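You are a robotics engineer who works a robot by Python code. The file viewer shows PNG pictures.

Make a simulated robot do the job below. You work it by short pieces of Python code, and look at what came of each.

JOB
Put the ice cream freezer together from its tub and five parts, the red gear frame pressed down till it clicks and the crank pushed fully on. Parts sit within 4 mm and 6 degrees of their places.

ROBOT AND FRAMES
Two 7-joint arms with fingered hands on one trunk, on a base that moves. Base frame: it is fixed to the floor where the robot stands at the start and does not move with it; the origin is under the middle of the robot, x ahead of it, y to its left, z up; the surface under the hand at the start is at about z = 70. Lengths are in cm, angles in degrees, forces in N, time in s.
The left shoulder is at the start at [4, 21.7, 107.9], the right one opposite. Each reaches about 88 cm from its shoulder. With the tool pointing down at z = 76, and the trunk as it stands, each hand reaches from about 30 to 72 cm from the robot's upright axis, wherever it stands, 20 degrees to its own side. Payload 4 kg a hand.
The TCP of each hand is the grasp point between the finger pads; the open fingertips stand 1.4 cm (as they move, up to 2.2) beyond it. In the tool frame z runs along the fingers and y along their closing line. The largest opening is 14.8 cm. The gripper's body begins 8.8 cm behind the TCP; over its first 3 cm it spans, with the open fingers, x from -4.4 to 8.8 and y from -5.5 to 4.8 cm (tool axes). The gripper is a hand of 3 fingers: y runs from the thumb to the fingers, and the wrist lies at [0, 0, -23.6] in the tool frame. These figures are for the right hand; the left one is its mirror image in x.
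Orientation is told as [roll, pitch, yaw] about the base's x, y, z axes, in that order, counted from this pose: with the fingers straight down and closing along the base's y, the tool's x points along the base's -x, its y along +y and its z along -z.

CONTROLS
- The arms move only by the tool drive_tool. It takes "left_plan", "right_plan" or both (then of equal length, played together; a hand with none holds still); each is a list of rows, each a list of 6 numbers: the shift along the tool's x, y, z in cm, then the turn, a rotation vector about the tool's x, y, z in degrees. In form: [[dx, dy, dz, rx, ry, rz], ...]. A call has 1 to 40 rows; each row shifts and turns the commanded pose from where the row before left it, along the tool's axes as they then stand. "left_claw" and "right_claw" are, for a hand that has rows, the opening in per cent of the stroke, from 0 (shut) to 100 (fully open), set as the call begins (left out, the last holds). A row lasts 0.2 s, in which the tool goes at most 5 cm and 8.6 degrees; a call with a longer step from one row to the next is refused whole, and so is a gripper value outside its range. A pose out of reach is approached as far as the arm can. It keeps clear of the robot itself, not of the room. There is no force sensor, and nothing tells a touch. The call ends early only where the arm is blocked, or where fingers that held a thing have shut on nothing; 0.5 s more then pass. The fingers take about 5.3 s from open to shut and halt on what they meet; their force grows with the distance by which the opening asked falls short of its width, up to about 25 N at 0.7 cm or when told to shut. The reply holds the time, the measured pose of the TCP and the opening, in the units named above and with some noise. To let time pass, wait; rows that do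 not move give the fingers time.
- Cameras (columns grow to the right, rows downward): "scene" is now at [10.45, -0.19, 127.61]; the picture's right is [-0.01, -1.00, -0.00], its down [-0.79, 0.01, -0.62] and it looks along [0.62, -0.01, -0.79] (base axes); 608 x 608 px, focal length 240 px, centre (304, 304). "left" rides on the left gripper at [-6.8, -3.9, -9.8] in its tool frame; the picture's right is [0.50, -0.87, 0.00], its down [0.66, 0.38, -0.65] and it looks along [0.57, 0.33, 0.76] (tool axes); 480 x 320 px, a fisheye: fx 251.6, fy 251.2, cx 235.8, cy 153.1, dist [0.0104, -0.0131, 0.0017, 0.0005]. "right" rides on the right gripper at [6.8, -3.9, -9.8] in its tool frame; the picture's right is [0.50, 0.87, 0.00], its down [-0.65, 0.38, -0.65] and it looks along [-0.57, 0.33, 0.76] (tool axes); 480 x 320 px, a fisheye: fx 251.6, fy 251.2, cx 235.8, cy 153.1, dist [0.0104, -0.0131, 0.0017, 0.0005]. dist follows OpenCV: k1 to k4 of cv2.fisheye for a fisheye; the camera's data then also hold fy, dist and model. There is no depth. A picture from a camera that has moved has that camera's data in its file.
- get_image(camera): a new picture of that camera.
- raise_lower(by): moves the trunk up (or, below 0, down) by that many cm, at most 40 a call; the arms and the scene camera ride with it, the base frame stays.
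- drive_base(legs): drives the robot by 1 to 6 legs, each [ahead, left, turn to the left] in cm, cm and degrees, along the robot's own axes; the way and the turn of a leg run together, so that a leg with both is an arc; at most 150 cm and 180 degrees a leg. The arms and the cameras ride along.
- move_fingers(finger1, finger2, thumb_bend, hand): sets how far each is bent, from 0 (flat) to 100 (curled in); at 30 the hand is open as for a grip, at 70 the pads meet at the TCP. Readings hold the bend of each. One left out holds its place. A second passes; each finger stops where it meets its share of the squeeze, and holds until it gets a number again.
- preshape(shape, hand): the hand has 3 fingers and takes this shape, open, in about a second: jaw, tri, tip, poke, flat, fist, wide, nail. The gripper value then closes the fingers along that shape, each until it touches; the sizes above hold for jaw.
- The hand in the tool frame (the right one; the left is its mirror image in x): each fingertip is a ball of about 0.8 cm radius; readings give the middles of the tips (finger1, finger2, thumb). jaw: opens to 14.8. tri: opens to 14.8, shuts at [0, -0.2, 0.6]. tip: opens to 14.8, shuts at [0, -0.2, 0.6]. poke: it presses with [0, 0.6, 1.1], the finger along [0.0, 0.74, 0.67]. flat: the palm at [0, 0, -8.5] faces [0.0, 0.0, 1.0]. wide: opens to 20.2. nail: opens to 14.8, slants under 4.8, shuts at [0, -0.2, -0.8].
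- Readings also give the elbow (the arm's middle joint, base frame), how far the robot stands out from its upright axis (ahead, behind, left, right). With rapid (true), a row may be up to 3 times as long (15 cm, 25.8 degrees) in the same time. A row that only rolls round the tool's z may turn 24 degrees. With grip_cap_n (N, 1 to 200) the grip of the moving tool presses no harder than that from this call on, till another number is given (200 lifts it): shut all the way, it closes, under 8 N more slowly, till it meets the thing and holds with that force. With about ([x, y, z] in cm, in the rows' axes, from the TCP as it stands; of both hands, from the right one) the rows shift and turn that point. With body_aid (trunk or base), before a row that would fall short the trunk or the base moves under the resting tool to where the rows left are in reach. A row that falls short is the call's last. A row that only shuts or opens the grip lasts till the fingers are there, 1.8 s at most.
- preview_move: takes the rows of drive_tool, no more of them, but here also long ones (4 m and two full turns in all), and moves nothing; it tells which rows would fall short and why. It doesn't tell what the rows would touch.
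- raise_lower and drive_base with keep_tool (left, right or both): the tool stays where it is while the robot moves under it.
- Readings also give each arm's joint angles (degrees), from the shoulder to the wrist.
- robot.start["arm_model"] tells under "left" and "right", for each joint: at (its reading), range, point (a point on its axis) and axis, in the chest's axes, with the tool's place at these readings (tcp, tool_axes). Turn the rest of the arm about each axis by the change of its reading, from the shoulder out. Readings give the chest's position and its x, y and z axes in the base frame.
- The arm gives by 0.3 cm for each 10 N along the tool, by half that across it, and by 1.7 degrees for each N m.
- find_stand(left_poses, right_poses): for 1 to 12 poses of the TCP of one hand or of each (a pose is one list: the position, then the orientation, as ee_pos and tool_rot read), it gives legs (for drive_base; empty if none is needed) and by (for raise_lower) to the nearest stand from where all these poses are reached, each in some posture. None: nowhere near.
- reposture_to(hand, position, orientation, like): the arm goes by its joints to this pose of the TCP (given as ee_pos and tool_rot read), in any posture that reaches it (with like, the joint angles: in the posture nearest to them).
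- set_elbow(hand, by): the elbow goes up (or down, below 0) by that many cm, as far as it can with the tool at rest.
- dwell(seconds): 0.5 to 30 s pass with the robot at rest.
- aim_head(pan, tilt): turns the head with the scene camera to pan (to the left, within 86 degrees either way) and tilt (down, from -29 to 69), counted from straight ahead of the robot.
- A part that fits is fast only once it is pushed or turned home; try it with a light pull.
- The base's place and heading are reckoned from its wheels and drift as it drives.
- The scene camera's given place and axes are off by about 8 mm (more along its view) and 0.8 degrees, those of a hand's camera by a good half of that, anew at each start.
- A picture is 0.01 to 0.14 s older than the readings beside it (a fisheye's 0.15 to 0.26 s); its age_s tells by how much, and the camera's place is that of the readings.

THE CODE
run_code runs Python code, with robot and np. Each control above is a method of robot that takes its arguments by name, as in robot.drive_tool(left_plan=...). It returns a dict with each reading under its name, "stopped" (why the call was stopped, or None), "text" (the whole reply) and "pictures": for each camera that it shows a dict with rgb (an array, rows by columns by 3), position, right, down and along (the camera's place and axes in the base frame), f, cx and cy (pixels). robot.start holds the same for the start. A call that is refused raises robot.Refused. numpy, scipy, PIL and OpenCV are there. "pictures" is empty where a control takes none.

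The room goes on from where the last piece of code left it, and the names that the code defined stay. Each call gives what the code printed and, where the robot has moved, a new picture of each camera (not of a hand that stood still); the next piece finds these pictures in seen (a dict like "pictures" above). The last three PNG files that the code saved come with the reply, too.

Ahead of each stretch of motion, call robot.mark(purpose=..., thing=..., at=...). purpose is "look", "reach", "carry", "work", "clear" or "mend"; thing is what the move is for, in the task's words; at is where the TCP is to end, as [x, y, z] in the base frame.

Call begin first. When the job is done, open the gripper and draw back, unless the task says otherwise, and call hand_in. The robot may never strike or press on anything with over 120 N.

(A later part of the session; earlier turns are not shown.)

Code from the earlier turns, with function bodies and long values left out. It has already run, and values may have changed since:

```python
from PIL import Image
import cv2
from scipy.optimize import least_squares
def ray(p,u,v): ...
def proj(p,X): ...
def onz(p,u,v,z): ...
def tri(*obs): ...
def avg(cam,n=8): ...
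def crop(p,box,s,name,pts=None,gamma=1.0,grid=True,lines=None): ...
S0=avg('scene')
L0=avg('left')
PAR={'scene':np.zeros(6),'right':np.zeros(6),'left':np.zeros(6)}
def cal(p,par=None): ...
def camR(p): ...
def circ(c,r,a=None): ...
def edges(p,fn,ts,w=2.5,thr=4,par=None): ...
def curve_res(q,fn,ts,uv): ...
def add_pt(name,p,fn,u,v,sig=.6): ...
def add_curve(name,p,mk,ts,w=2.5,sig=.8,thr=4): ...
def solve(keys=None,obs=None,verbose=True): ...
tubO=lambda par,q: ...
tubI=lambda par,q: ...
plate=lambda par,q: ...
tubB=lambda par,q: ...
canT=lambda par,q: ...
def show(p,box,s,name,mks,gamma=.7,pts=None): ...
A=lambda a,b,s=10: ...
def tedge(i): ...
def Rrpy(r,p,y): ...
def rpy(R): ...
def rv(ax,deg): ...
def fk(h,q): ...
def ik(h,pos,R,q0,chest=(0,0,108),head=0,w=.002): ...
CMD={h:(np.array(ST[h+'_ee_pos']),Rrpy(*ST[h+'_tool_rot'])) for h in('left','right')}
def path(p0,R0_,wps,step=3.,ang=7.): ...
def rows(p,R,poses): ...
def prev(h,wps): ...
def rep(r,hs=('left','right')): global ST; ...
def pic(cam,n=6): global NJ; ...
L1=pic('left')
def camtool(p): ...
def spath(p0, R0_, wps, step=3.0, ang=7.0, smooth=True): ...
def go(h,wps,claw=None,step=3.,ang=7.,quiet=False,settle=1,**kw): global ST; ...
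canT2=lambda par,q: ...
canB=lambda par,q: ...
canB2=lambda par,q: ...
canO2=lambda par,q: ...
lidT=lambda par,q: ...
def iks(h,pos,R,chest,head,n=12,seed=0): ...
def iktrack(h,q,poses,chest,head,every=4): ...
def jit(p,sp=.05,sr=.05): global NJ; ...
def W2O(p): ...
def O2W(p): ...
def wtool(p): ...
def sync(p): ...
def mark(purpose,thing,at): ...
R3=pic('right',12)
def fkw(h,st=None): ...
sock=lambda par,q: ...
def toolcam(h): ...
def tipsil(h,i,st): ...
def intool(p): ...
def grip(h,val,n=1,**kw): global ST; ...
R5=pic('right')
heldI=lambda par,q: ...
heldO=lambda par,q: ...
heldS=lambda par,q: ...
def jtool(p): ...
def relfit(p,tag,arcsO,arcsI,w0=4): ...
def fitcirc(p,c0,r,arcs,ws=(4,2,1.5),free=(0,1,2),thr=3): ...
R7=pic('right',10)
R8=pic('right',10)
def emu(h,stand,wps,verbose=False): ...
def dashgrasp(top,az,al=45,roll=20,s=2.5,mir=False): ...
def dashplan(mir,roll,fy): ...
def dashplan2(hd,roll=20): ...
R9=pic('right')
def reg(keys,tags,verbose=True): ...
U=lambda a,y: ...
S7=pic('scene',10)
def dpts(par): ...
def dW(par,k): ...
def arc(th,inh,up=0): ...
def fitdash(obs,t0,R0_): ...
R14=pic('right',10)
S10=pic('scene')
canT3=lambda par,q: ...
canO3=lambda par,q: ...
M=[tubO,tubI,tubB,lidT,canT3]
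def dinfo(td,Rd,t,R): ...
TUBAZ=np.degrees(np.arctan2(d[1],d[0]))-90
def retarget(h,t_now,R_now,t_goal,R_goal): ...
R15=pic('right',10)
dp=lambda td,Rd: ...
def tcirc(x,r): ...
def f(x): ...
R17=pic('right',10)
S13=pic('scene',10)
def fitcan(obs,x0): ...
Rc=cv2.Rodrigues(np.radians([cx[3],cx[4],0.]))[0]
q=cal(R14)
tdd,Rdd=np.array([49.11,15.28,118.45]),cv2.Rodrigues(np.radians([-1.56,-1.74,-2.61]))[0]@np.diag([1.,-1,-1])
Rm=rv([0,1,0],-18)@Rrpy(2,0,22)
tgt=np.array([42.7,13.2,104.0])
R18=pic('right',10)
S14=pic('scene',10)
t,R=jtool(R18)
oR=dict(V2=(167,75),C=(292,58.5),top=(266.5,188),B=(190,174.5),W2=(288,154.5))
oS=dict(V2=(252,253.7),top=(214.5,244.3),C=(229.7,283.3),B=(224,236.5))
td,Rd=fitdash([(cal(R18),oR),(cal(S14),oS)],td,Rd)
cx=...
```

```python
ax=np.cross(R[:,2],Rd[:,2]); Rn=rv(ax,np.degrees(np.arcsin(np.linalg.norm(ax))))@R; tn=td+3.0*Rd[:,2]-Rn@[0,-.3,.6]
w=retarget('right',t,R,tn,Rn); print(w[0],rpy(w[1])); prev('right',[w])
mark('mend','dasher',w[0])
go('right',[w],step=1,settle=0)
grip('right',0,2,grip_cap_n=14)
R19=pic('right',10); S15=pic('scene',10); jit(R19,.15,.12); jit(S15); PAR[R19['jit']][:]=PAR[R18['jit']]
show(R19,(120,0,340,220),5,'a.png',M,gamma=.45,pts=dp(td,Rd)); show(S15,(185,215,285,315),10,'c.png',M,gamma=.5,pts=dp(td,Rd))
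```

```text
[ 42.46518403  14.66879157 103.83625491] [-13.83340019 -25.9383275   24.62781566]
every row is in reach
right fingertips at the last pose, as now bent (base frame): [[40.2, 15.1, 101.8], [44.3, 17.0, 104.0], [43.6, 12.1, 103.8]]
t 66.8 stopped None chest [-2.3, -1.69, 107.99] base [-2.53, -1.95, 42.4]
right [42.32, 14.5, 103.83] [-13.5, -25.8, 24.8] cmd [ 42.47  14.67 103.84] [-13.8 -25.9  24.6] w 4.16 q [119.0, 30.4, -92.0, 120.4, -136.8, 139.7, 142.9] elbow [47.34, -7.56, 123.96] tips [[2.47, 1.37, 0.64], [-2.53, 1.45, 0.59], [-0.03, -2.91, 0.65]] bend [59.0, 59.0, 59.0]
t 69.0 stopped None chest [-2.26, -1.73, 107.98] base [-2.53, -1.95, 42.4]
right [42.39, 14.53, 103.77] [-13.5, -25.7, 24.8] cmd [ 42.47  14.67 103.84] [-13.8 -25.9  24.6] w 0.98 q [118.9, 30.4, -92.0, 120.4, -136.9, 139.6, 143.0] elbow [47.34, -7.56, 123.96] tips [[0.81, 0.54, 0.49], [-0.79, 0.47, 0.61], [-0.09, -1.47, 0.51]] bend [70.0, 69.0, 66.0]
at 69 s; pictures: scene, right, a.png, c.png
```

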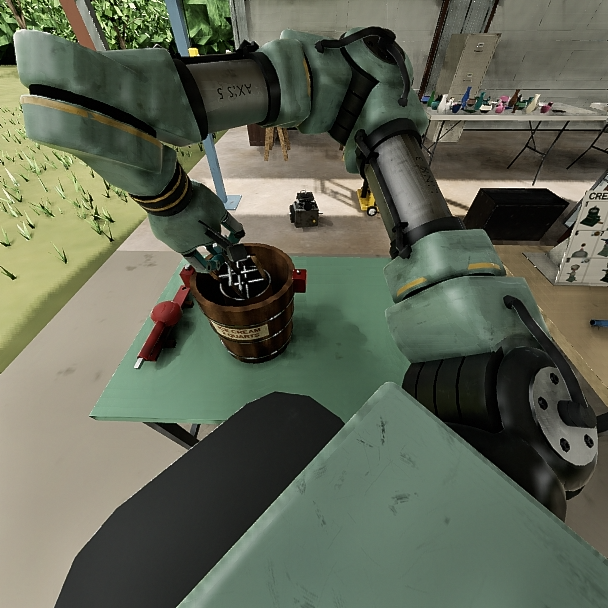

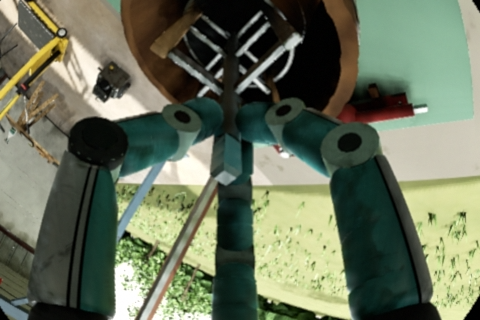

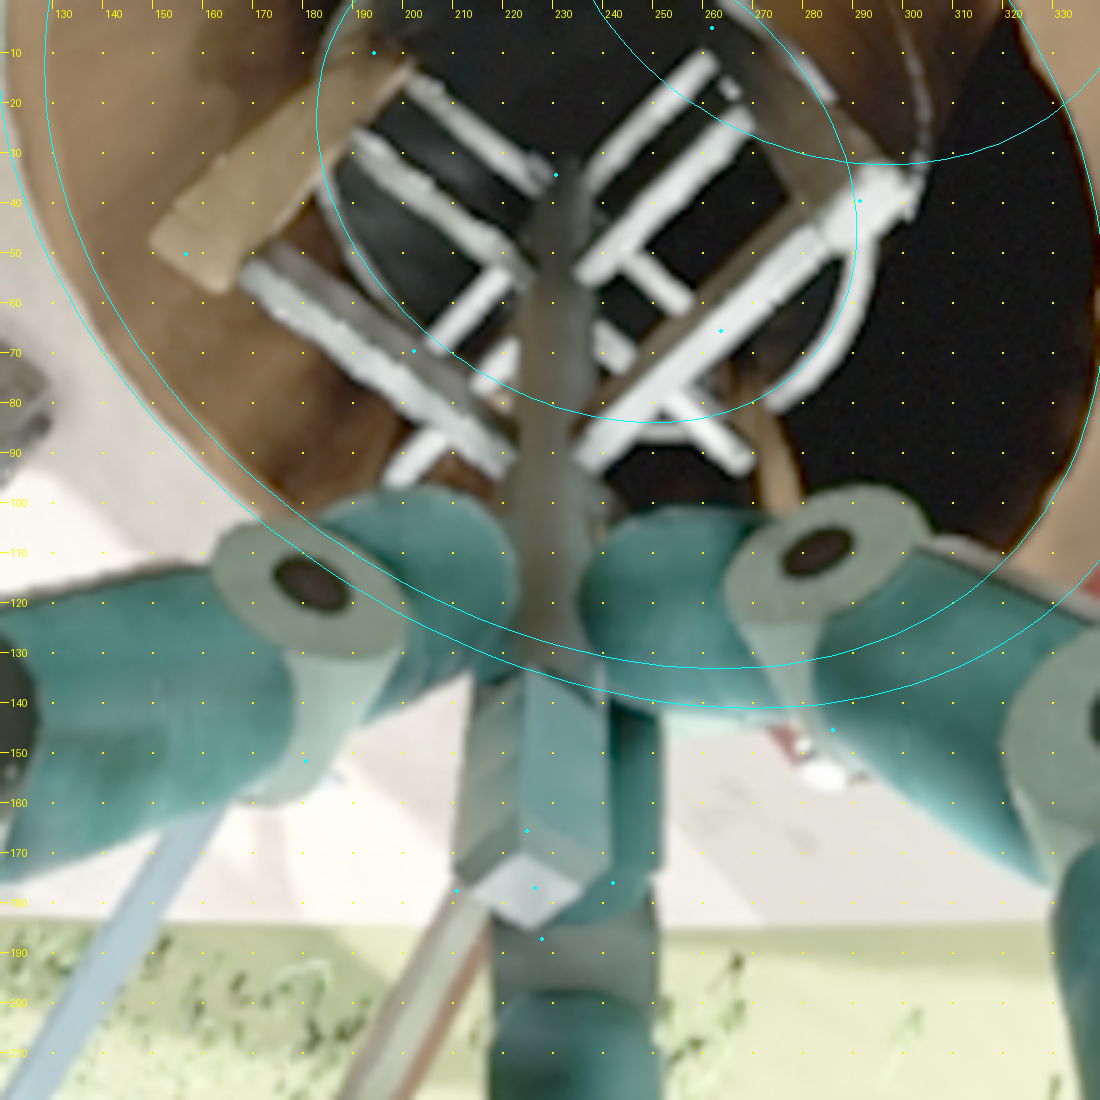

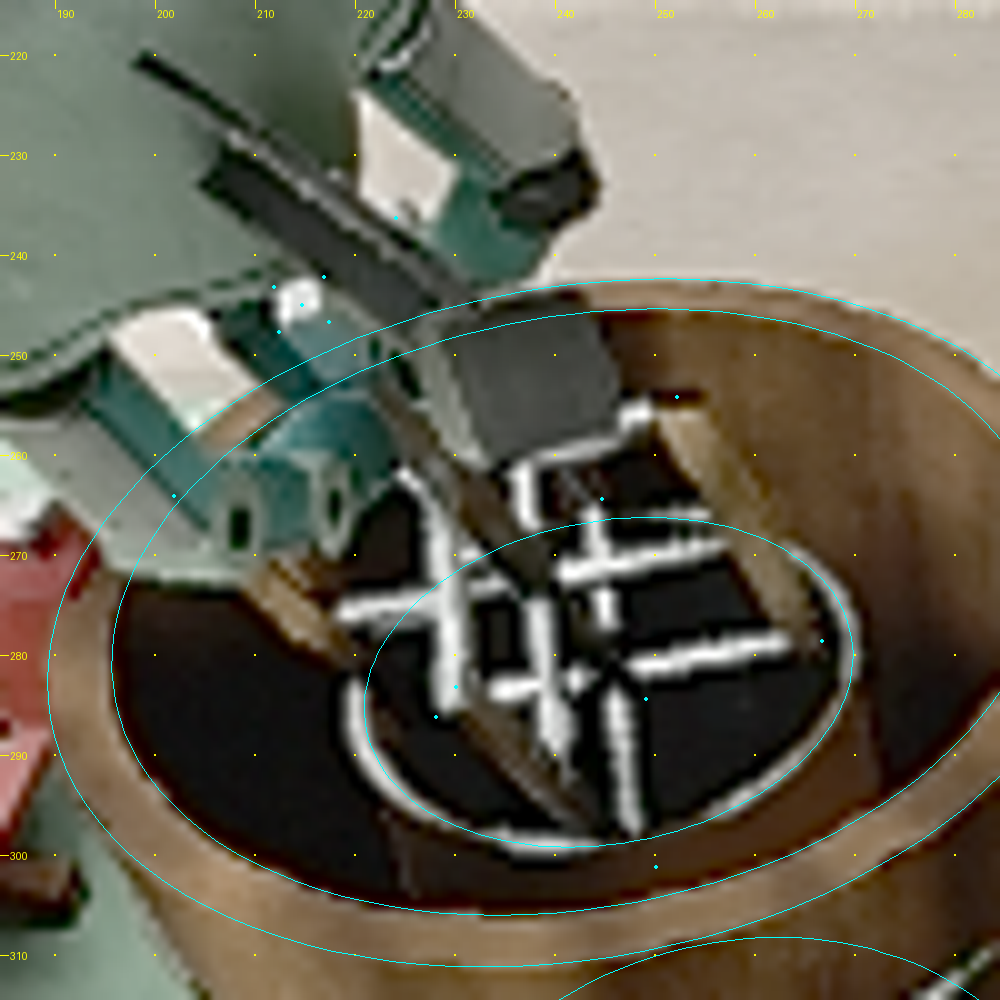

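```python
t19,R19_=jtool(R19)
td,Rd=fitdash([(cal(R19),dict(V2=(159,49),C=(292,41.5),top=(225,177.5),V=(195,10))),(cal(S15),dict(V2=(252,253.9),top=(214.3,244.5),C=(229.5,283.3)))],td,Rd); dinfo(td,Rd,t19,R19_)
cc=np.array([49.6,13.67,90.15])
def dpose(th,a,az=11,near=-5.5):
    Rz=rv([0,0,1],az); Rm=Rz@rv([0,1,0],-th)@np.diag([1.,-1,-1]); c,s=np.cos(np.radians(th)),np.sin(np.radians(th))
    return cc+Rz@[near+10.3/c+a*s/c,0,-a]-Rm@[5.15,0,19.6],Rm
wps=[retarget('right',td,Rd,*dpose(*x)) for x in((24,-1.2),(19,-1.2),(14,-1.2))]
for w in wps: print(w[0].round(2),rpy(w[1]).round(1))
mark('mend','dasher',wps[-1][0])
go('right',wps,step=1,ang=3)
R20=pic('right',10); S16=pic('scene',10); jit(R20,.15,.12); jit(S16)
relfit(R20,'R20',np.r_[A(-50,0,5),A(120,165,5)],np.r_[A(-50,0,5),A(120,165,5)],3)
t,R=jtool(R20); td2=t+R@R19_.T@(td-t19); Rd2=R@R19_.T@Rd; dinfo(td2,Rd2,t,R)
show(R20,(120,0,340,220),5,'a.png',M,gamma=.45,pts=dp(td2,Rd2)); show(S16,(190,200,285,305),10,'c.png',M,gamma=.5,pts=dp(td2,Rd2))
```

```text
res [-1.4  0.4  0.2  0.4  0.3 -0.3  0.3 -0.2  0.2  0.7  0.4  0.2 -0.  -0.3]
top [ 41.38  14.39 105.68] bot [51.6  13.66 87.22] axis [ 0.484 -0.035 -0.874] az 11.1 tool [-0.02 -0.36 -2.4 ] [-0.003 -0.002  1.   ]
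[ 43.19  12.76 105.26] [ -5.7 -23.4  24.4]
[ 44.17  12.95 106.23] [ -4.5 -18.5  23.9]
[ 45.32  13.18 107.08] [ -3.4 -13.7  23.6]
t 71.2 stopped None chest [-2.24, -1.96, 107.92] base [-2.53, -1.95, 42.4]
right [45.27, 13.21, 106.99] [-3.4, -13.7, 23.8] cmd [ 45.32  13.18 107.08] [ -3.4 -13.7  23.6] w 0.98 q [118.1, 39.9, -85.7, 109.6, -126.5, 135.4, 128.4] elbow [48.96, -13.25, 122.25] tips [[0.78, 0.39, 0.54], [-0.7, 0.49, 0.47], [0.01, -1.41, 0.48]] bend [70.0, 70.0, 66.0]
jit [-0.08  0.06 -0.23  0.    0.06  0.01]
top [ 44.87  12.81 109.13] bot [50.02 13.69 88.67] axis [ 0.244  0.042 -0.969] az 11.1 tool [-0.02 -0.36 -2.4 ] [-0.003 -0.002  1.   ]
at 71 s; pictures: scene, right, a.png, c.png
```

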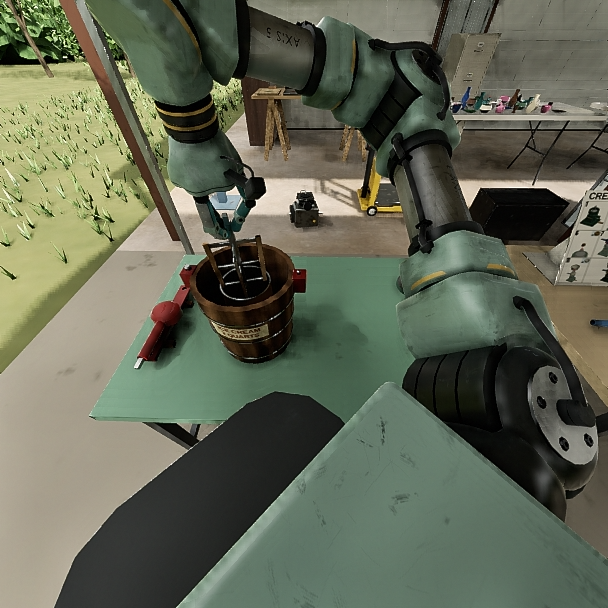

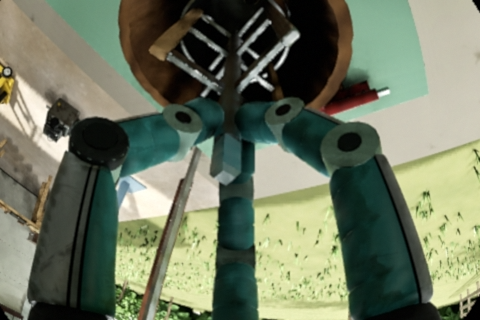

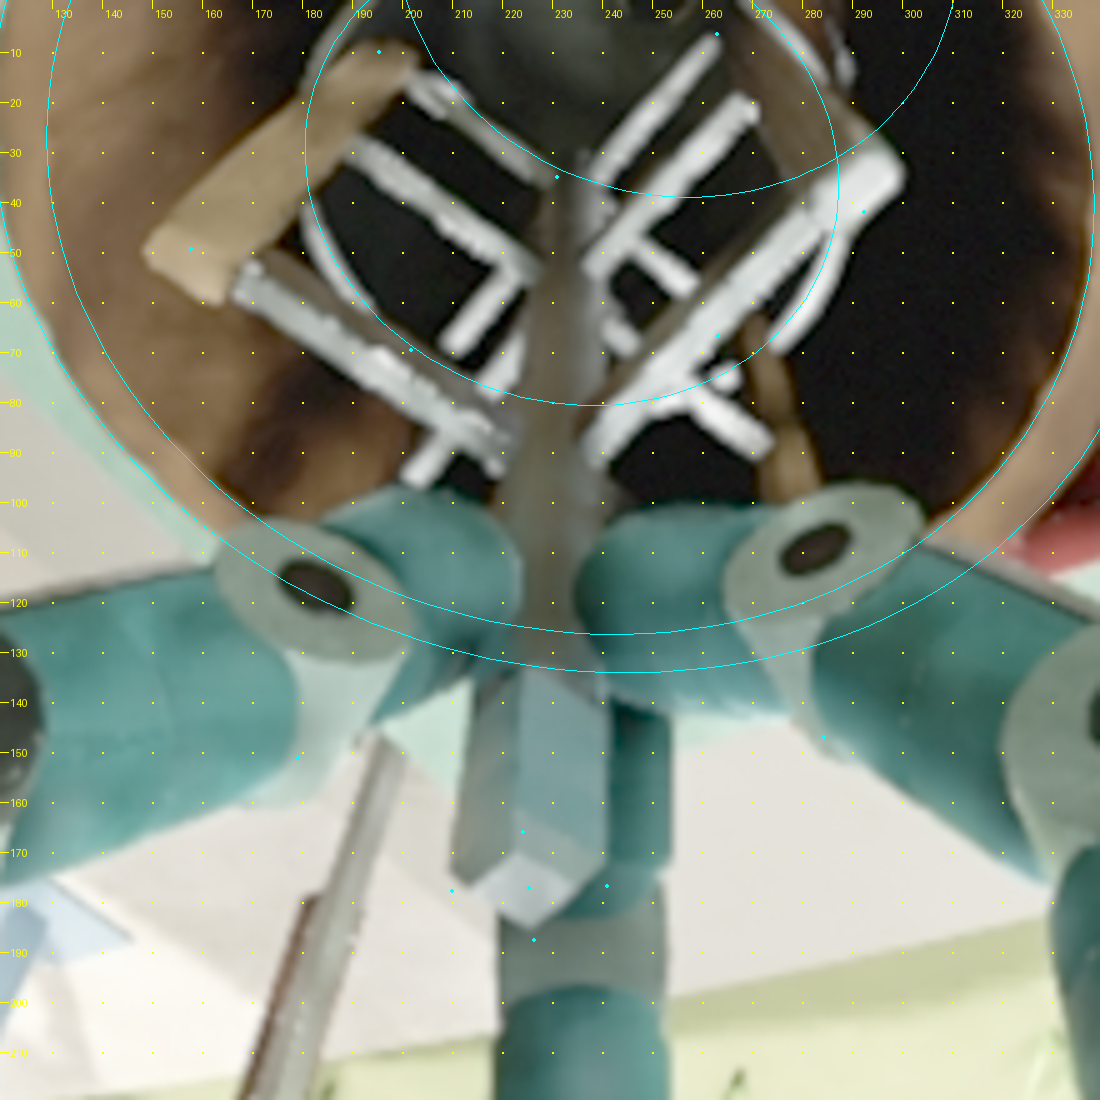

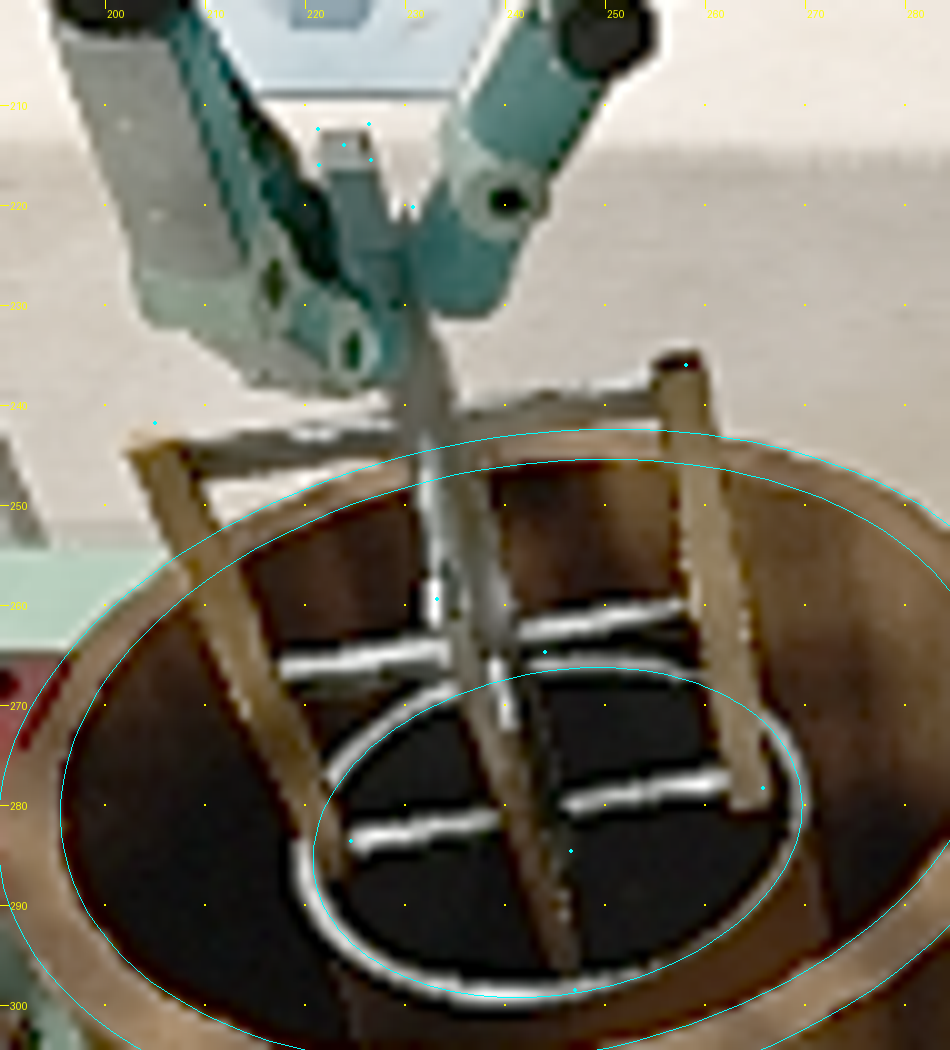

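```python
t20,R20_=jtool(R20)
td,Rd=fitdash([(cal(R20),dict(V2=(158,52),C=(291.5,38),top=(223.5,177),V=(196,11))),(cal(S16),dict(V2=(257.3,235.8),top=(224,214.3),C=(233,259.5),W2=(205,243.8),V=(264.5,279.7),W=(223,286.5)))],td2,Rd2); dinfo(td,Rd,t20,R20_)
def blades(td,Rd,cc):
    for k,sg in(('A',[5.15,0]),('D',[-5.15,0]),('W',[0,-5.15]),('V',[0,5.15])):
        e=td+Rd@[*sg,19.6]-cc; a=Rd[:,2]; x0=e-a*e[2]/a[2]; print(k,e.round(2),np.hypot(*e[:2]).round(2),'at rim',np.hypot(*x0[:2]).round(2))
cx=fitcan([(cal(R20),[(182.5,14),(189,3),(181.5,44),(185.5,54),(191,61),(276,67),(284,56),(287,48),(282,14),(275,5.5)]),(cal(S16),[(220,286),(223,292.7),(230,297.3),(240,298.8),(255,296),(263,291.3),(268,285.5),(269.5,279),(267,272.8),(250,265.8),(228,271.7),(224,276)])],[49.3,13.5,90.3,.5,.5])
cc=np.array([*cx[:2],90.15]); blades(td,Rd,cc)
```

```text
res [-0.5  0.1 -0.4  0.4  0.8 -0.3  2.6 -0.4  0.4 -0.   0.1 -0.3  1.3 -0.1 -0.4 -0.7  0.1 -0.6  0.4 -0.4]
top [ 44.91  12.79 109.1 ] bot [49.56 13.93 88.54] axis [ 0.22   0.054 -0.974] az 14.4 tool [-0.05 -0.39 -2.37] [0.014 0.019 1.   ]
[49.51 13.66 90.2  -0.71  0.96] [0.3 0.  0.3 0.3 0.1 0.5 0.3 0.1 0.5 0.1 0.2 0.2 0.1 0.2 0.1 0.2 0.2 0.5 0.5 0.  0.5 0.1]
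can bottom [49.20236883 13.43600555 71.8044425 ]
A [4.57 1.43 1.03] 4.79 at rim 5.03
D [-5.15 -1.06 -1.3 ] 5.25 at rim 5.56
W [-1.56  5.17 -0.15] 5.4 at rim 5.4
V [ 0.99 -4.81 -0.13] 4.91 at rim 4.91
at 71 s; pictures: none, as the robot has not moved
```

```python
wps=[retarget('right',td,Rd,*dpose(*x,az=14.4)) for x in((12,-.8),(10.5,0),(7.5,1.0))]
mark('carry','dasher',[49.4,13.6,91.5])
go('right',wps,step=.7,ang=2.5)
R21=pic('right',10); S17=pic('scene',10); jit(R21,.15,.12); jit(S17)
relfit(R21,'R21',np.r_[A(-50,0,5),A(120,165,5)],np.r_[A(-50,0,5),A(120,165,5)],3)
t,R=jtool(R21); td2=t+R@R20_.T@(td-t20); Rd2=R@R20_.T@Rd; dinfo(td2,Rd2,t,R)
show(R21,(120,0,340,220),5,'a.png',M,gamma=.45,pts=dp(td2,Rd2)); show(S17,(190,200,285,305),10,'c.png',M,gamma=.5,pts=dp(td2,Rd2))
```

```text
t 72.7 stopped None chest [-2.24, -1.96, 107.92] base [-2.53, -1.95, 42.4]
right [47.2, 13.52, 105.71] [-2.3, -8.3, 23.7] cmd [ 47.16  13.35 105.85] [-2.3 -8.2 23.5] w 0.98 q [115.9, 40.7, -86.7, 103.5, -124.3, 134.2, 123.1] elbow [49.16, -13.24, 120.77] tips [[0.78, 0.39, 0.54], [-0.7, 0.49, 0.47], [0.01, -1.41, 0.48]] bend [70.0, 70.0, 66.0]
jit [-0.02 -0.03 -0.04 -0.01 -0.   -0.  ]
top [ 46.95  13.08 108.04] bot [49.64 13.76 87.11] axis [ 0.127  0.033 -0.991] az 14.6 tool [-0.05 -0.39 -2.37] [0.014 0.019 1.   ]
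at 73 s; pictures: scene, right, a.png, c.png
```

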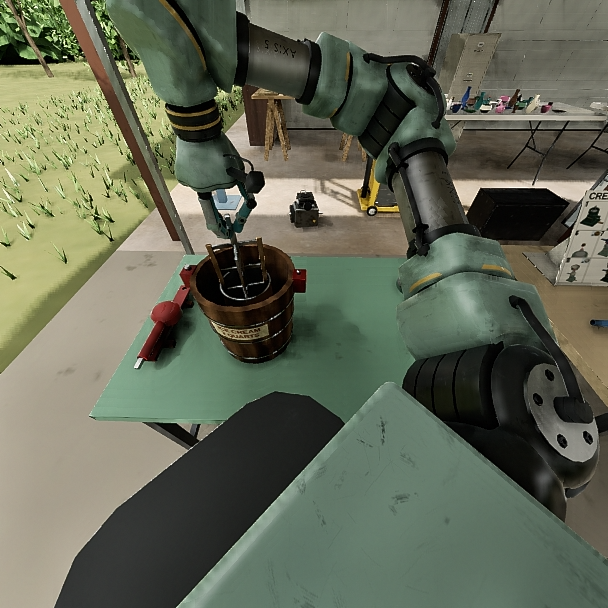

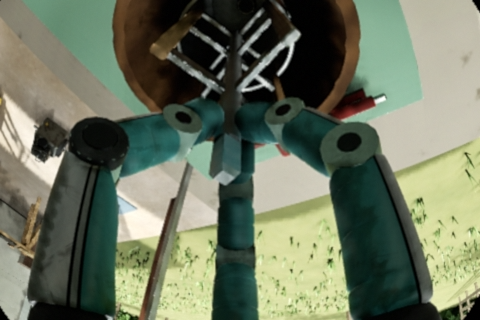

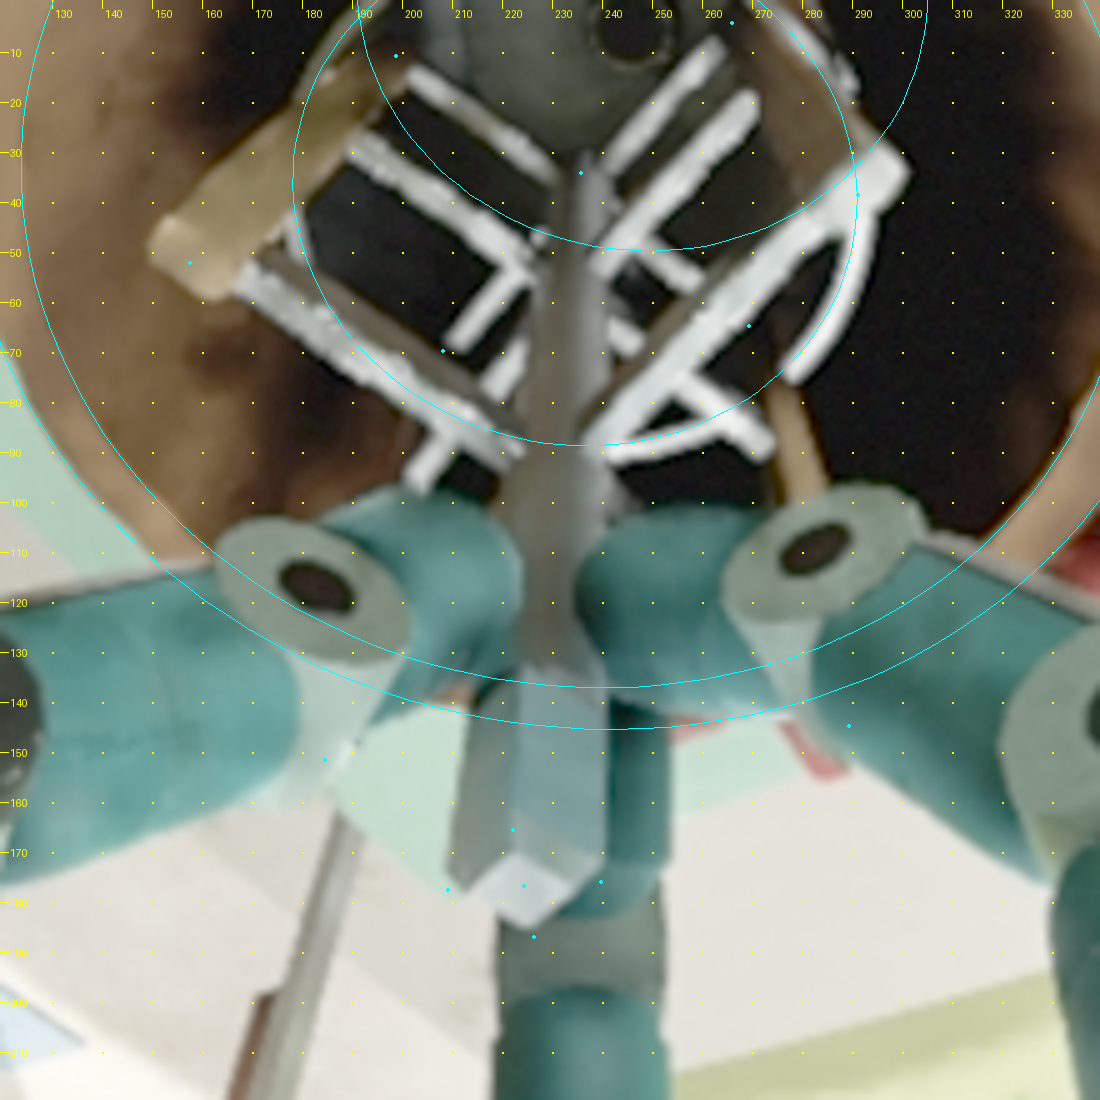

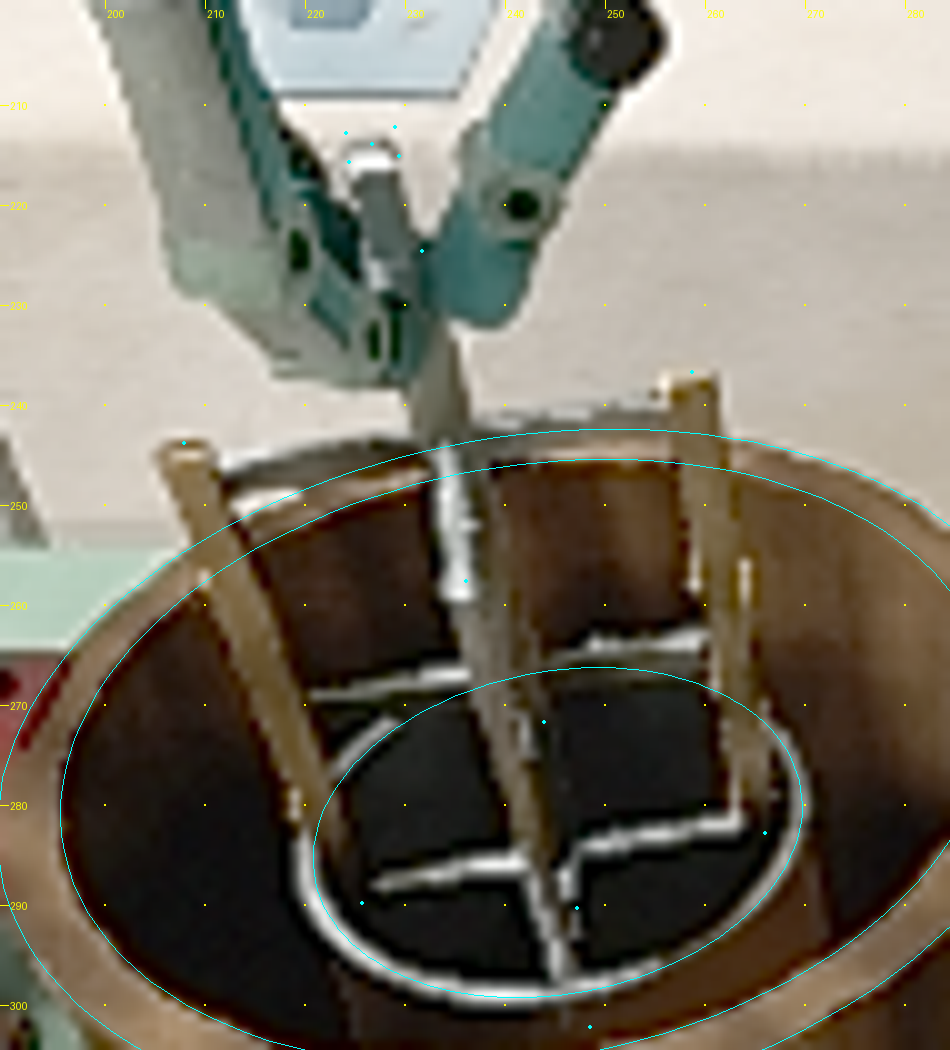

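```python
td,Rd=td2,Rd2; t21,R21_=t,R; Dn=np.diag([1.,-1,-1]); c2=[49.42,13.6]
wps=[retarget('right',td,Rd,*x) for x in((np.array([*c2,106.3]),rv([0,0,1],12)@Dn),(np.array([*c2,95.6]),rv([0,0,1],TUBAZ)@Dn))]
go('right',wps,step=1.3,ang=3)
R22=pic('right',12); S18=pic('scene',10); jit(R22,.15,.12); jit(S18)
relfit(R22,'R22',np.r_[A(-15,25,5),A(50,70,5),A(140,165,5)],np.r_[A(-15,25,5),A(50,80,5),A(140,165,5)],4)
t,R=jtool(R22); td2=t+R@R21_.T@(td-t21); Rd2=R@R21_.T@Rd; dinfo(td2,Rd2,t,R)
show(R22,(0,0,480,320),2,'b.png',M,gamma=.6)
show(R22,(120,0,340,220),5,'a.png',[canT3],gamma=.45,pts=dp(td2,Rd2)); show(S18,(190,220,285,315),10,'c.png',M,gamma=.5,pts=dp(td2,Rd2))
```

```text
t 76.1 stopped None chest [-2.23, -1.96, 107.92] base [-2.53, -1.95, 42.4]
right [49.21, 13.87, 93.31] [-1.2, -0.5, 5.5] cmd [49.41 13.82 93.39] [-1.1 -0.7  5.4] w 1.04 q [97.2, 43.5, -83.7, 102.2, -127.3, 125.9, 142.0] elbow [51.58, -12.93, 111.7] tips [[0.78, 0.39, 0.54], [-0.77, 0.48, 0.56], [0.01, -1.41, 0.48]] bend [70.0, 70.0, 66.0]
jit [ 0.04  0.03 -0.24  0.    0.04  0.  ]
top [49.35 13.52 95.54] bot [49.22 13.53 74.42] axis [-0.006  0.001 -1.   ] az -3.8 tool [-0.05 -0.39 -2.37] [0.014 0.019 1.   ]
at 76 s; pictures: scene, right, b.png, a.png, c.png
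```

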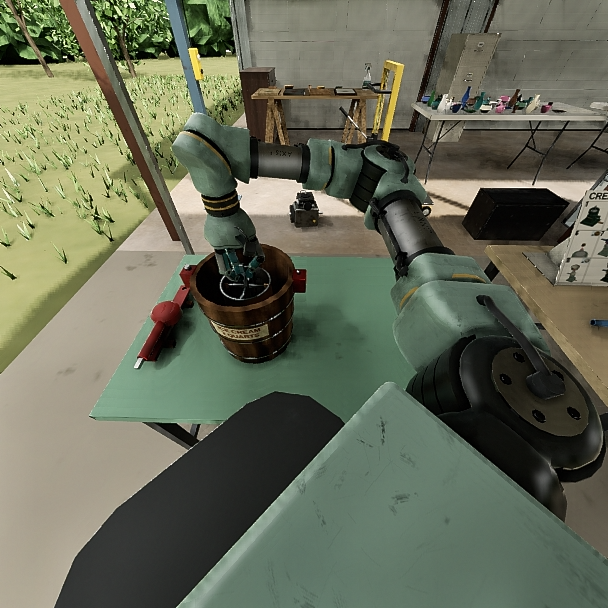

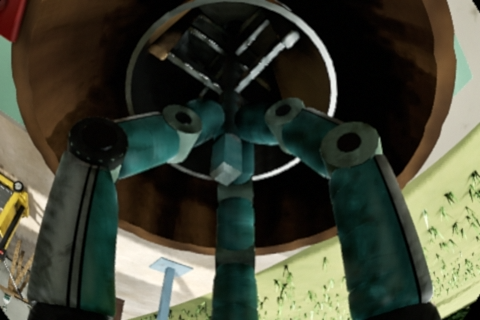

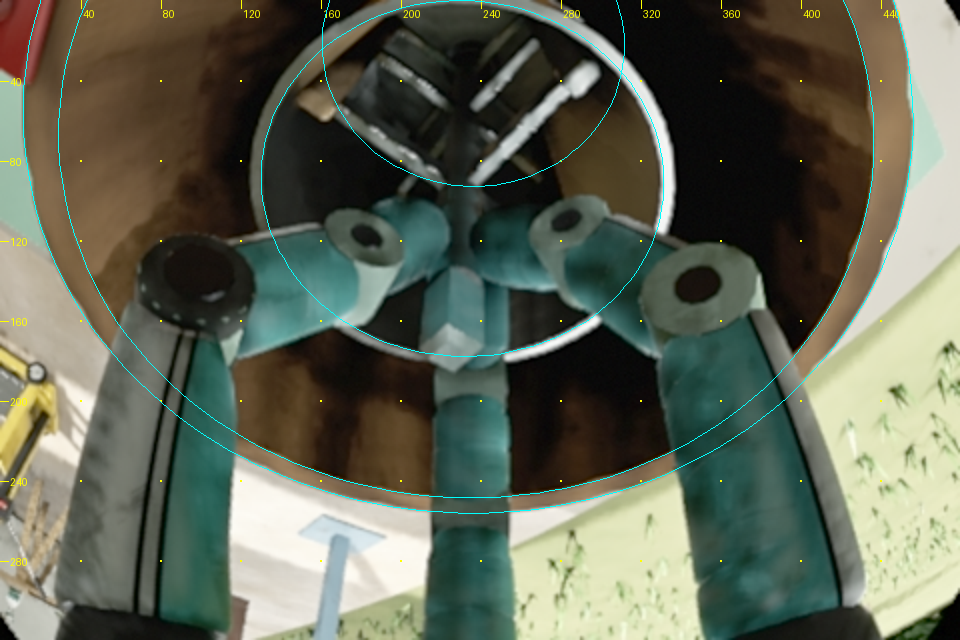

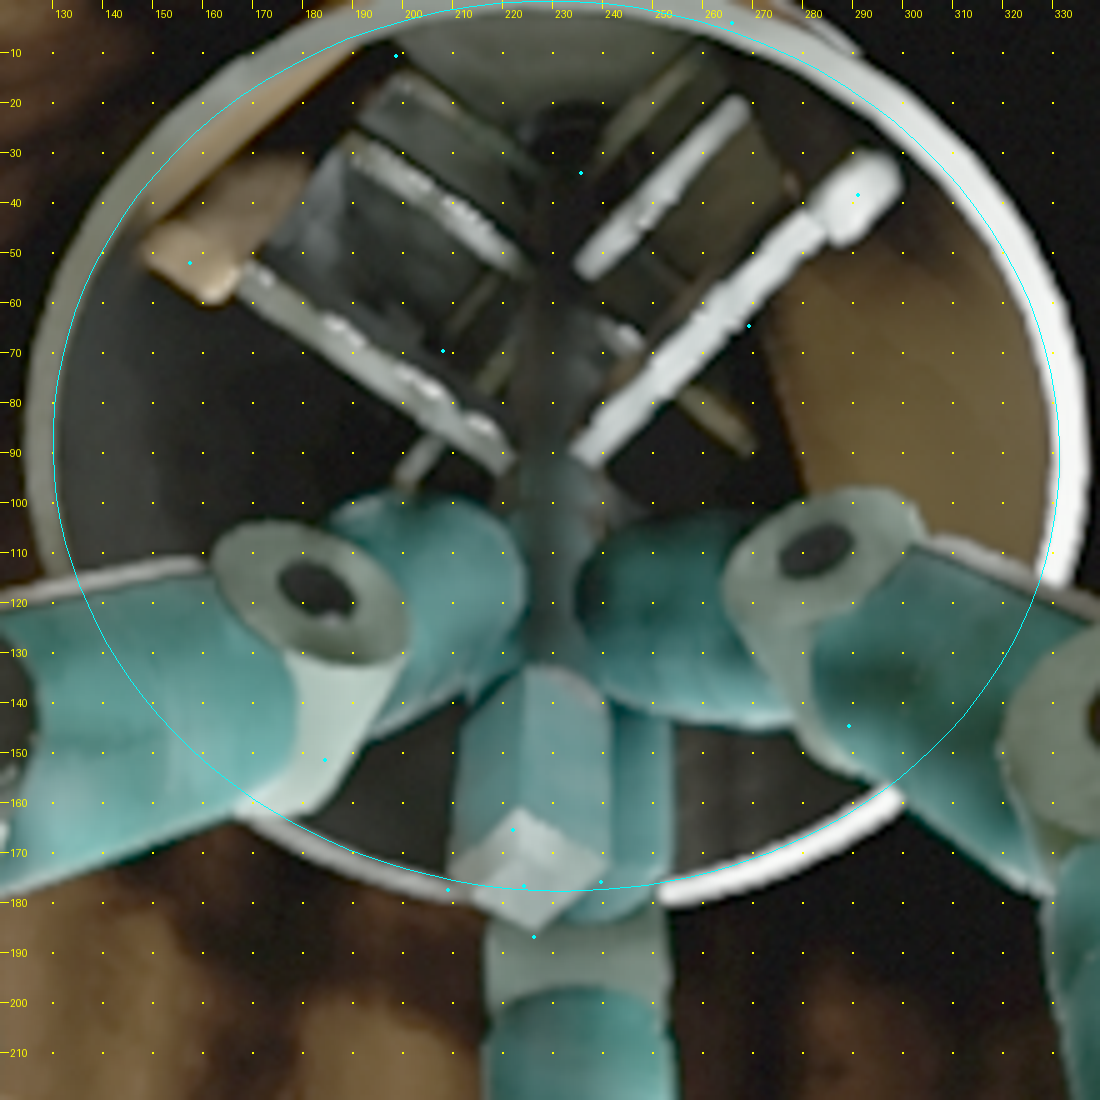

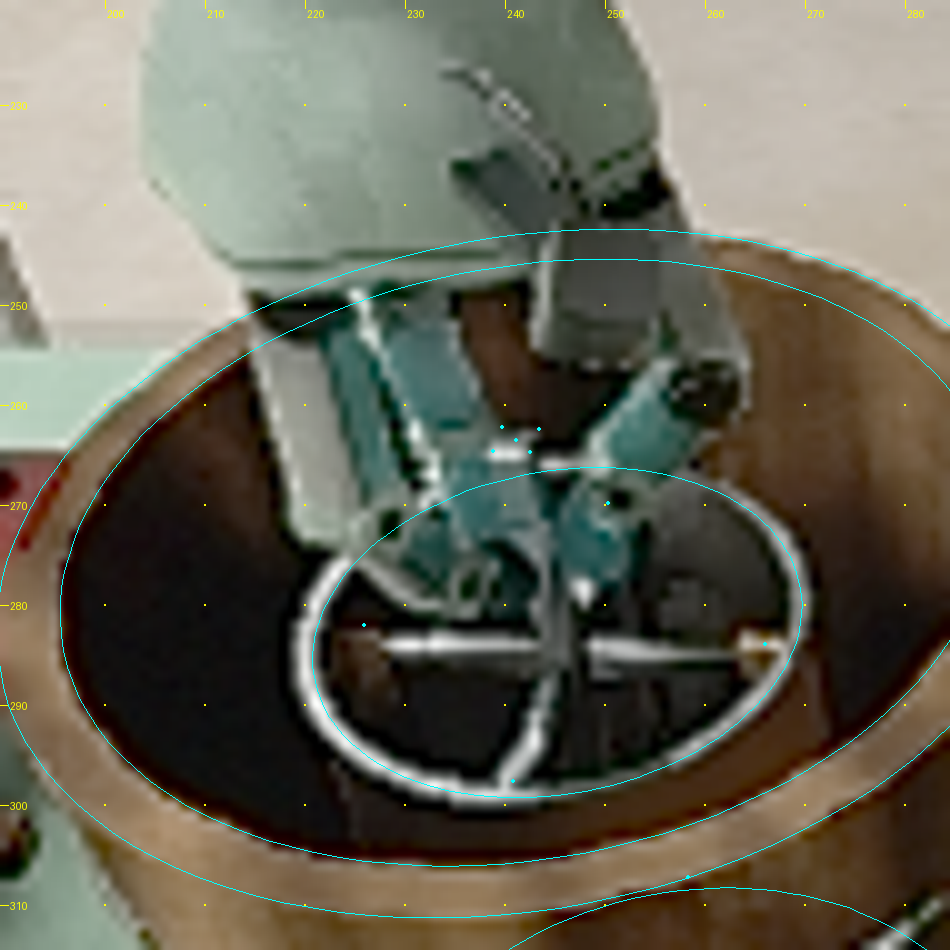

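```python
t22,R22_=t,R; td,Rd=td2,Rd2
go('right',[(CMD['right'][0]+[0,0,-1.9],None)],step=.5)
R23=pic('right',12); S19=pic('scene',10); jit(R23,.15,.12); jit(S19)
relfit(R23,'R23',np.r_[A(-15,25,5),A(50,70,5),A(140,165,5)],np.r_[A(-15,25,5),A(50,80,5),A(140,165,5)],4)
t,R=jtool(R23); td2=t+R@R22_.T@(td-t22); Rd2=R@R22_.T@Rd; dinfo(td2,Rd2,t,R)
show(R23,(120,0,340,220),5,'a.png',[canT3],gamma=.4,pts=dp(td2,Rd2)); show(S19,(190,220,285,315),10,'c.png',M,gamma=.5,pts=dp(td2,Rd2))
```

```text
t 78.1 stopped None chest [-2.35, -1.87, 107.98] base [-2.53, -1.95, 42.4]
right [49.25, 14.05, 92.34] [-0.8, -0.7, 5.5] cmd [49.41 13.82 91.49] [-1.1 -0.7  5.4] w 1.11 q [95.6, 43.7, -83.4, 102.7, -127.9, 124.6, 142.9] elbow [51.73, -13.01, 111.11] tips [[0.78, 0.39, 0.54], [-0.71, 0.51, 0.51], [0.01, -1.41, 0.48]] bend [70.0, 70.0, 65.0]
jit [ 0.07 -0.01 -0.1  -0.    0.   -0.  ]
top [49.33 13.6  94.57] bot [49.28 13.71 73.46] axis [-0.002  0.005 -1.   ] az -3.7 tool [-0.05 -0.39 -2.37] [0.014 0.019 1.   ]
at 78 s; pictures: scene, right, a.png, c.png
```

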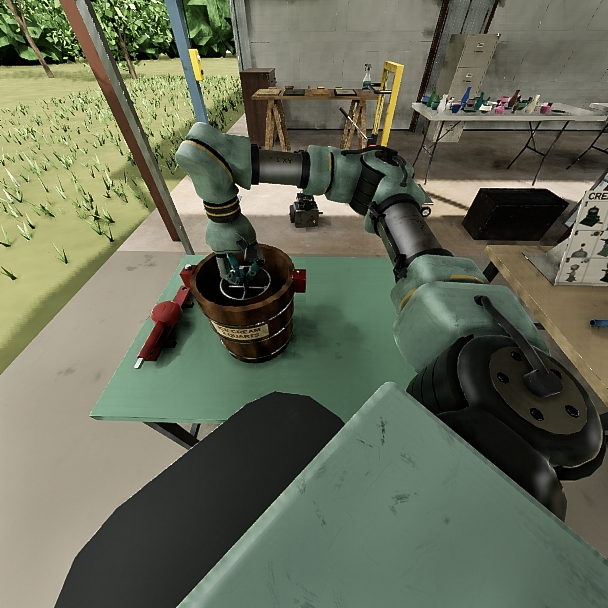

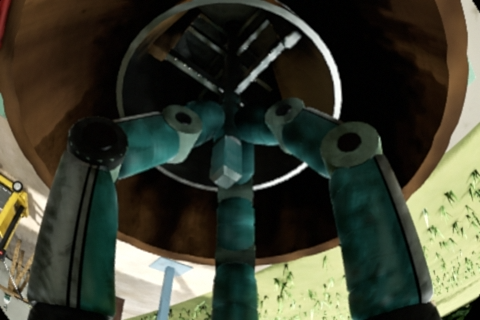

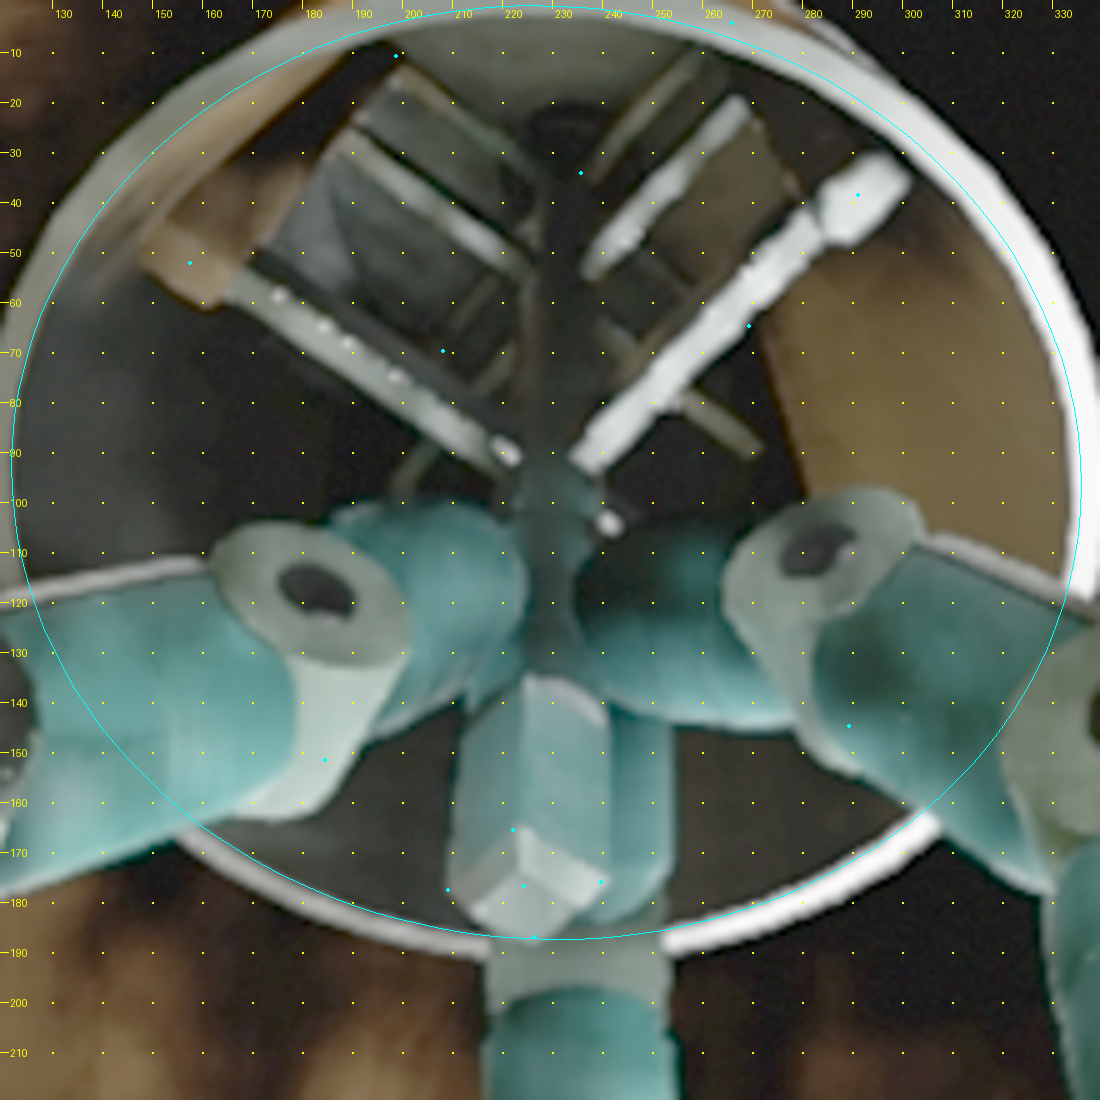

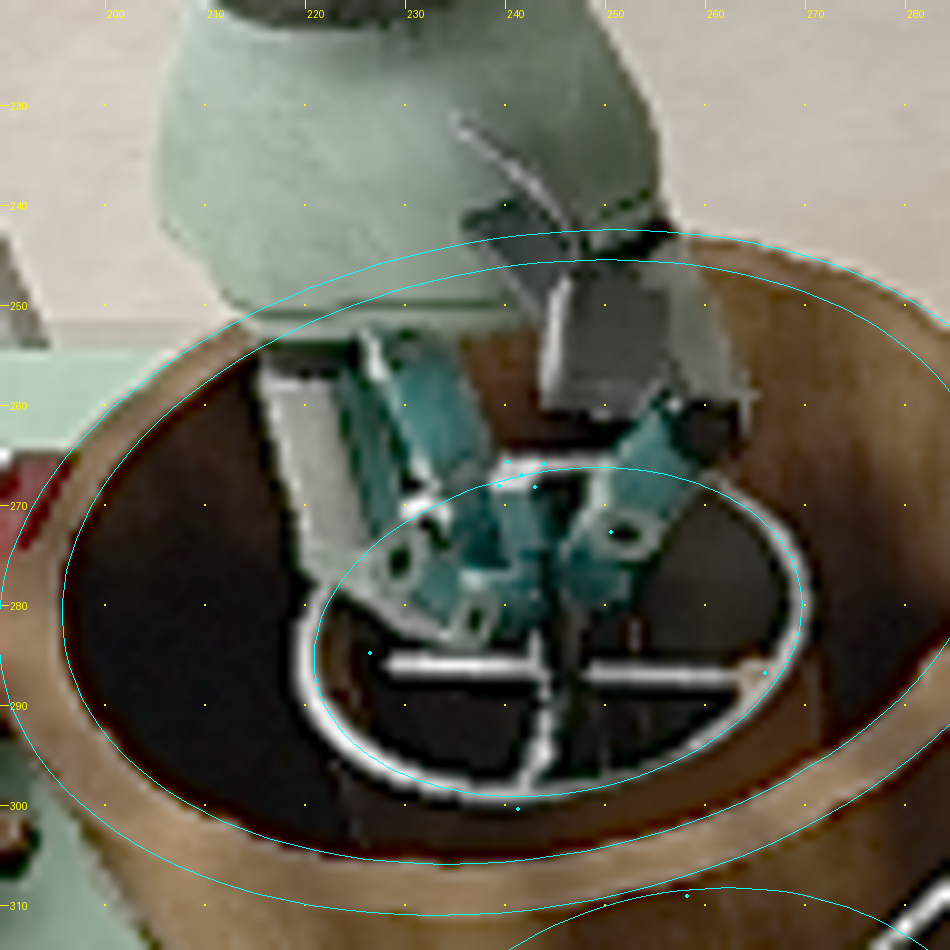

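```python
def stretch(p,box,s,hi=None):
    a=p['f32'][max(box[1],0):box[3],box[0]:box[2]]; lo=np.percentile(a,1); hi=hi or np.percentile(a,90)
    return Image.fromarray((((a-lo)/(hi-lo)).clip(0,1)**.6*255).astype(np.uint8)).resize((a.shape[1]*s,a.shape[0]*s),Image.BICUBIC)
def sheet(ims,name,cols=3):
    w=max(i.width for i in ims);h=max(i.height for i in ims); S=Image.new('RGB',(w*cols,h*((len(ims)-1)//cols+1)))
    for k,i in enumerate(ims): S.paste(i,(k%cols*w,k//cols*h))
    S.save(name)
b=lambda u,v:(u-20,v-20,u+20,v+20)
sheet([stretch(R3,b(236,35),9),stretch(R5,b(234,45),9),stretch(R7,b(234,45),9),stretch(R8,b(233,23),9),stretch(R15,b(226,20),9,40),stretch(R17,b(213,25),9,30),stretch(R21,b(246,20),9,30),stretch(R22,b(232,33),9,22),stretch(R23,b(232,33),9,22)],'a.png')
sheet([stretch(S10,(218,232,250,264),12),stretch(S7,(184,312,216,344),12,255),stretch(R9,(312,60,344,92),12,255),stretch(L1,(258,55,290,87),12),stretch(L0,(214,35,246,67),12),stretch(S0,(395,296,427,328),12,255)],'b.png')
```

```text
at 78 s; pictures: a.png, b.png
```

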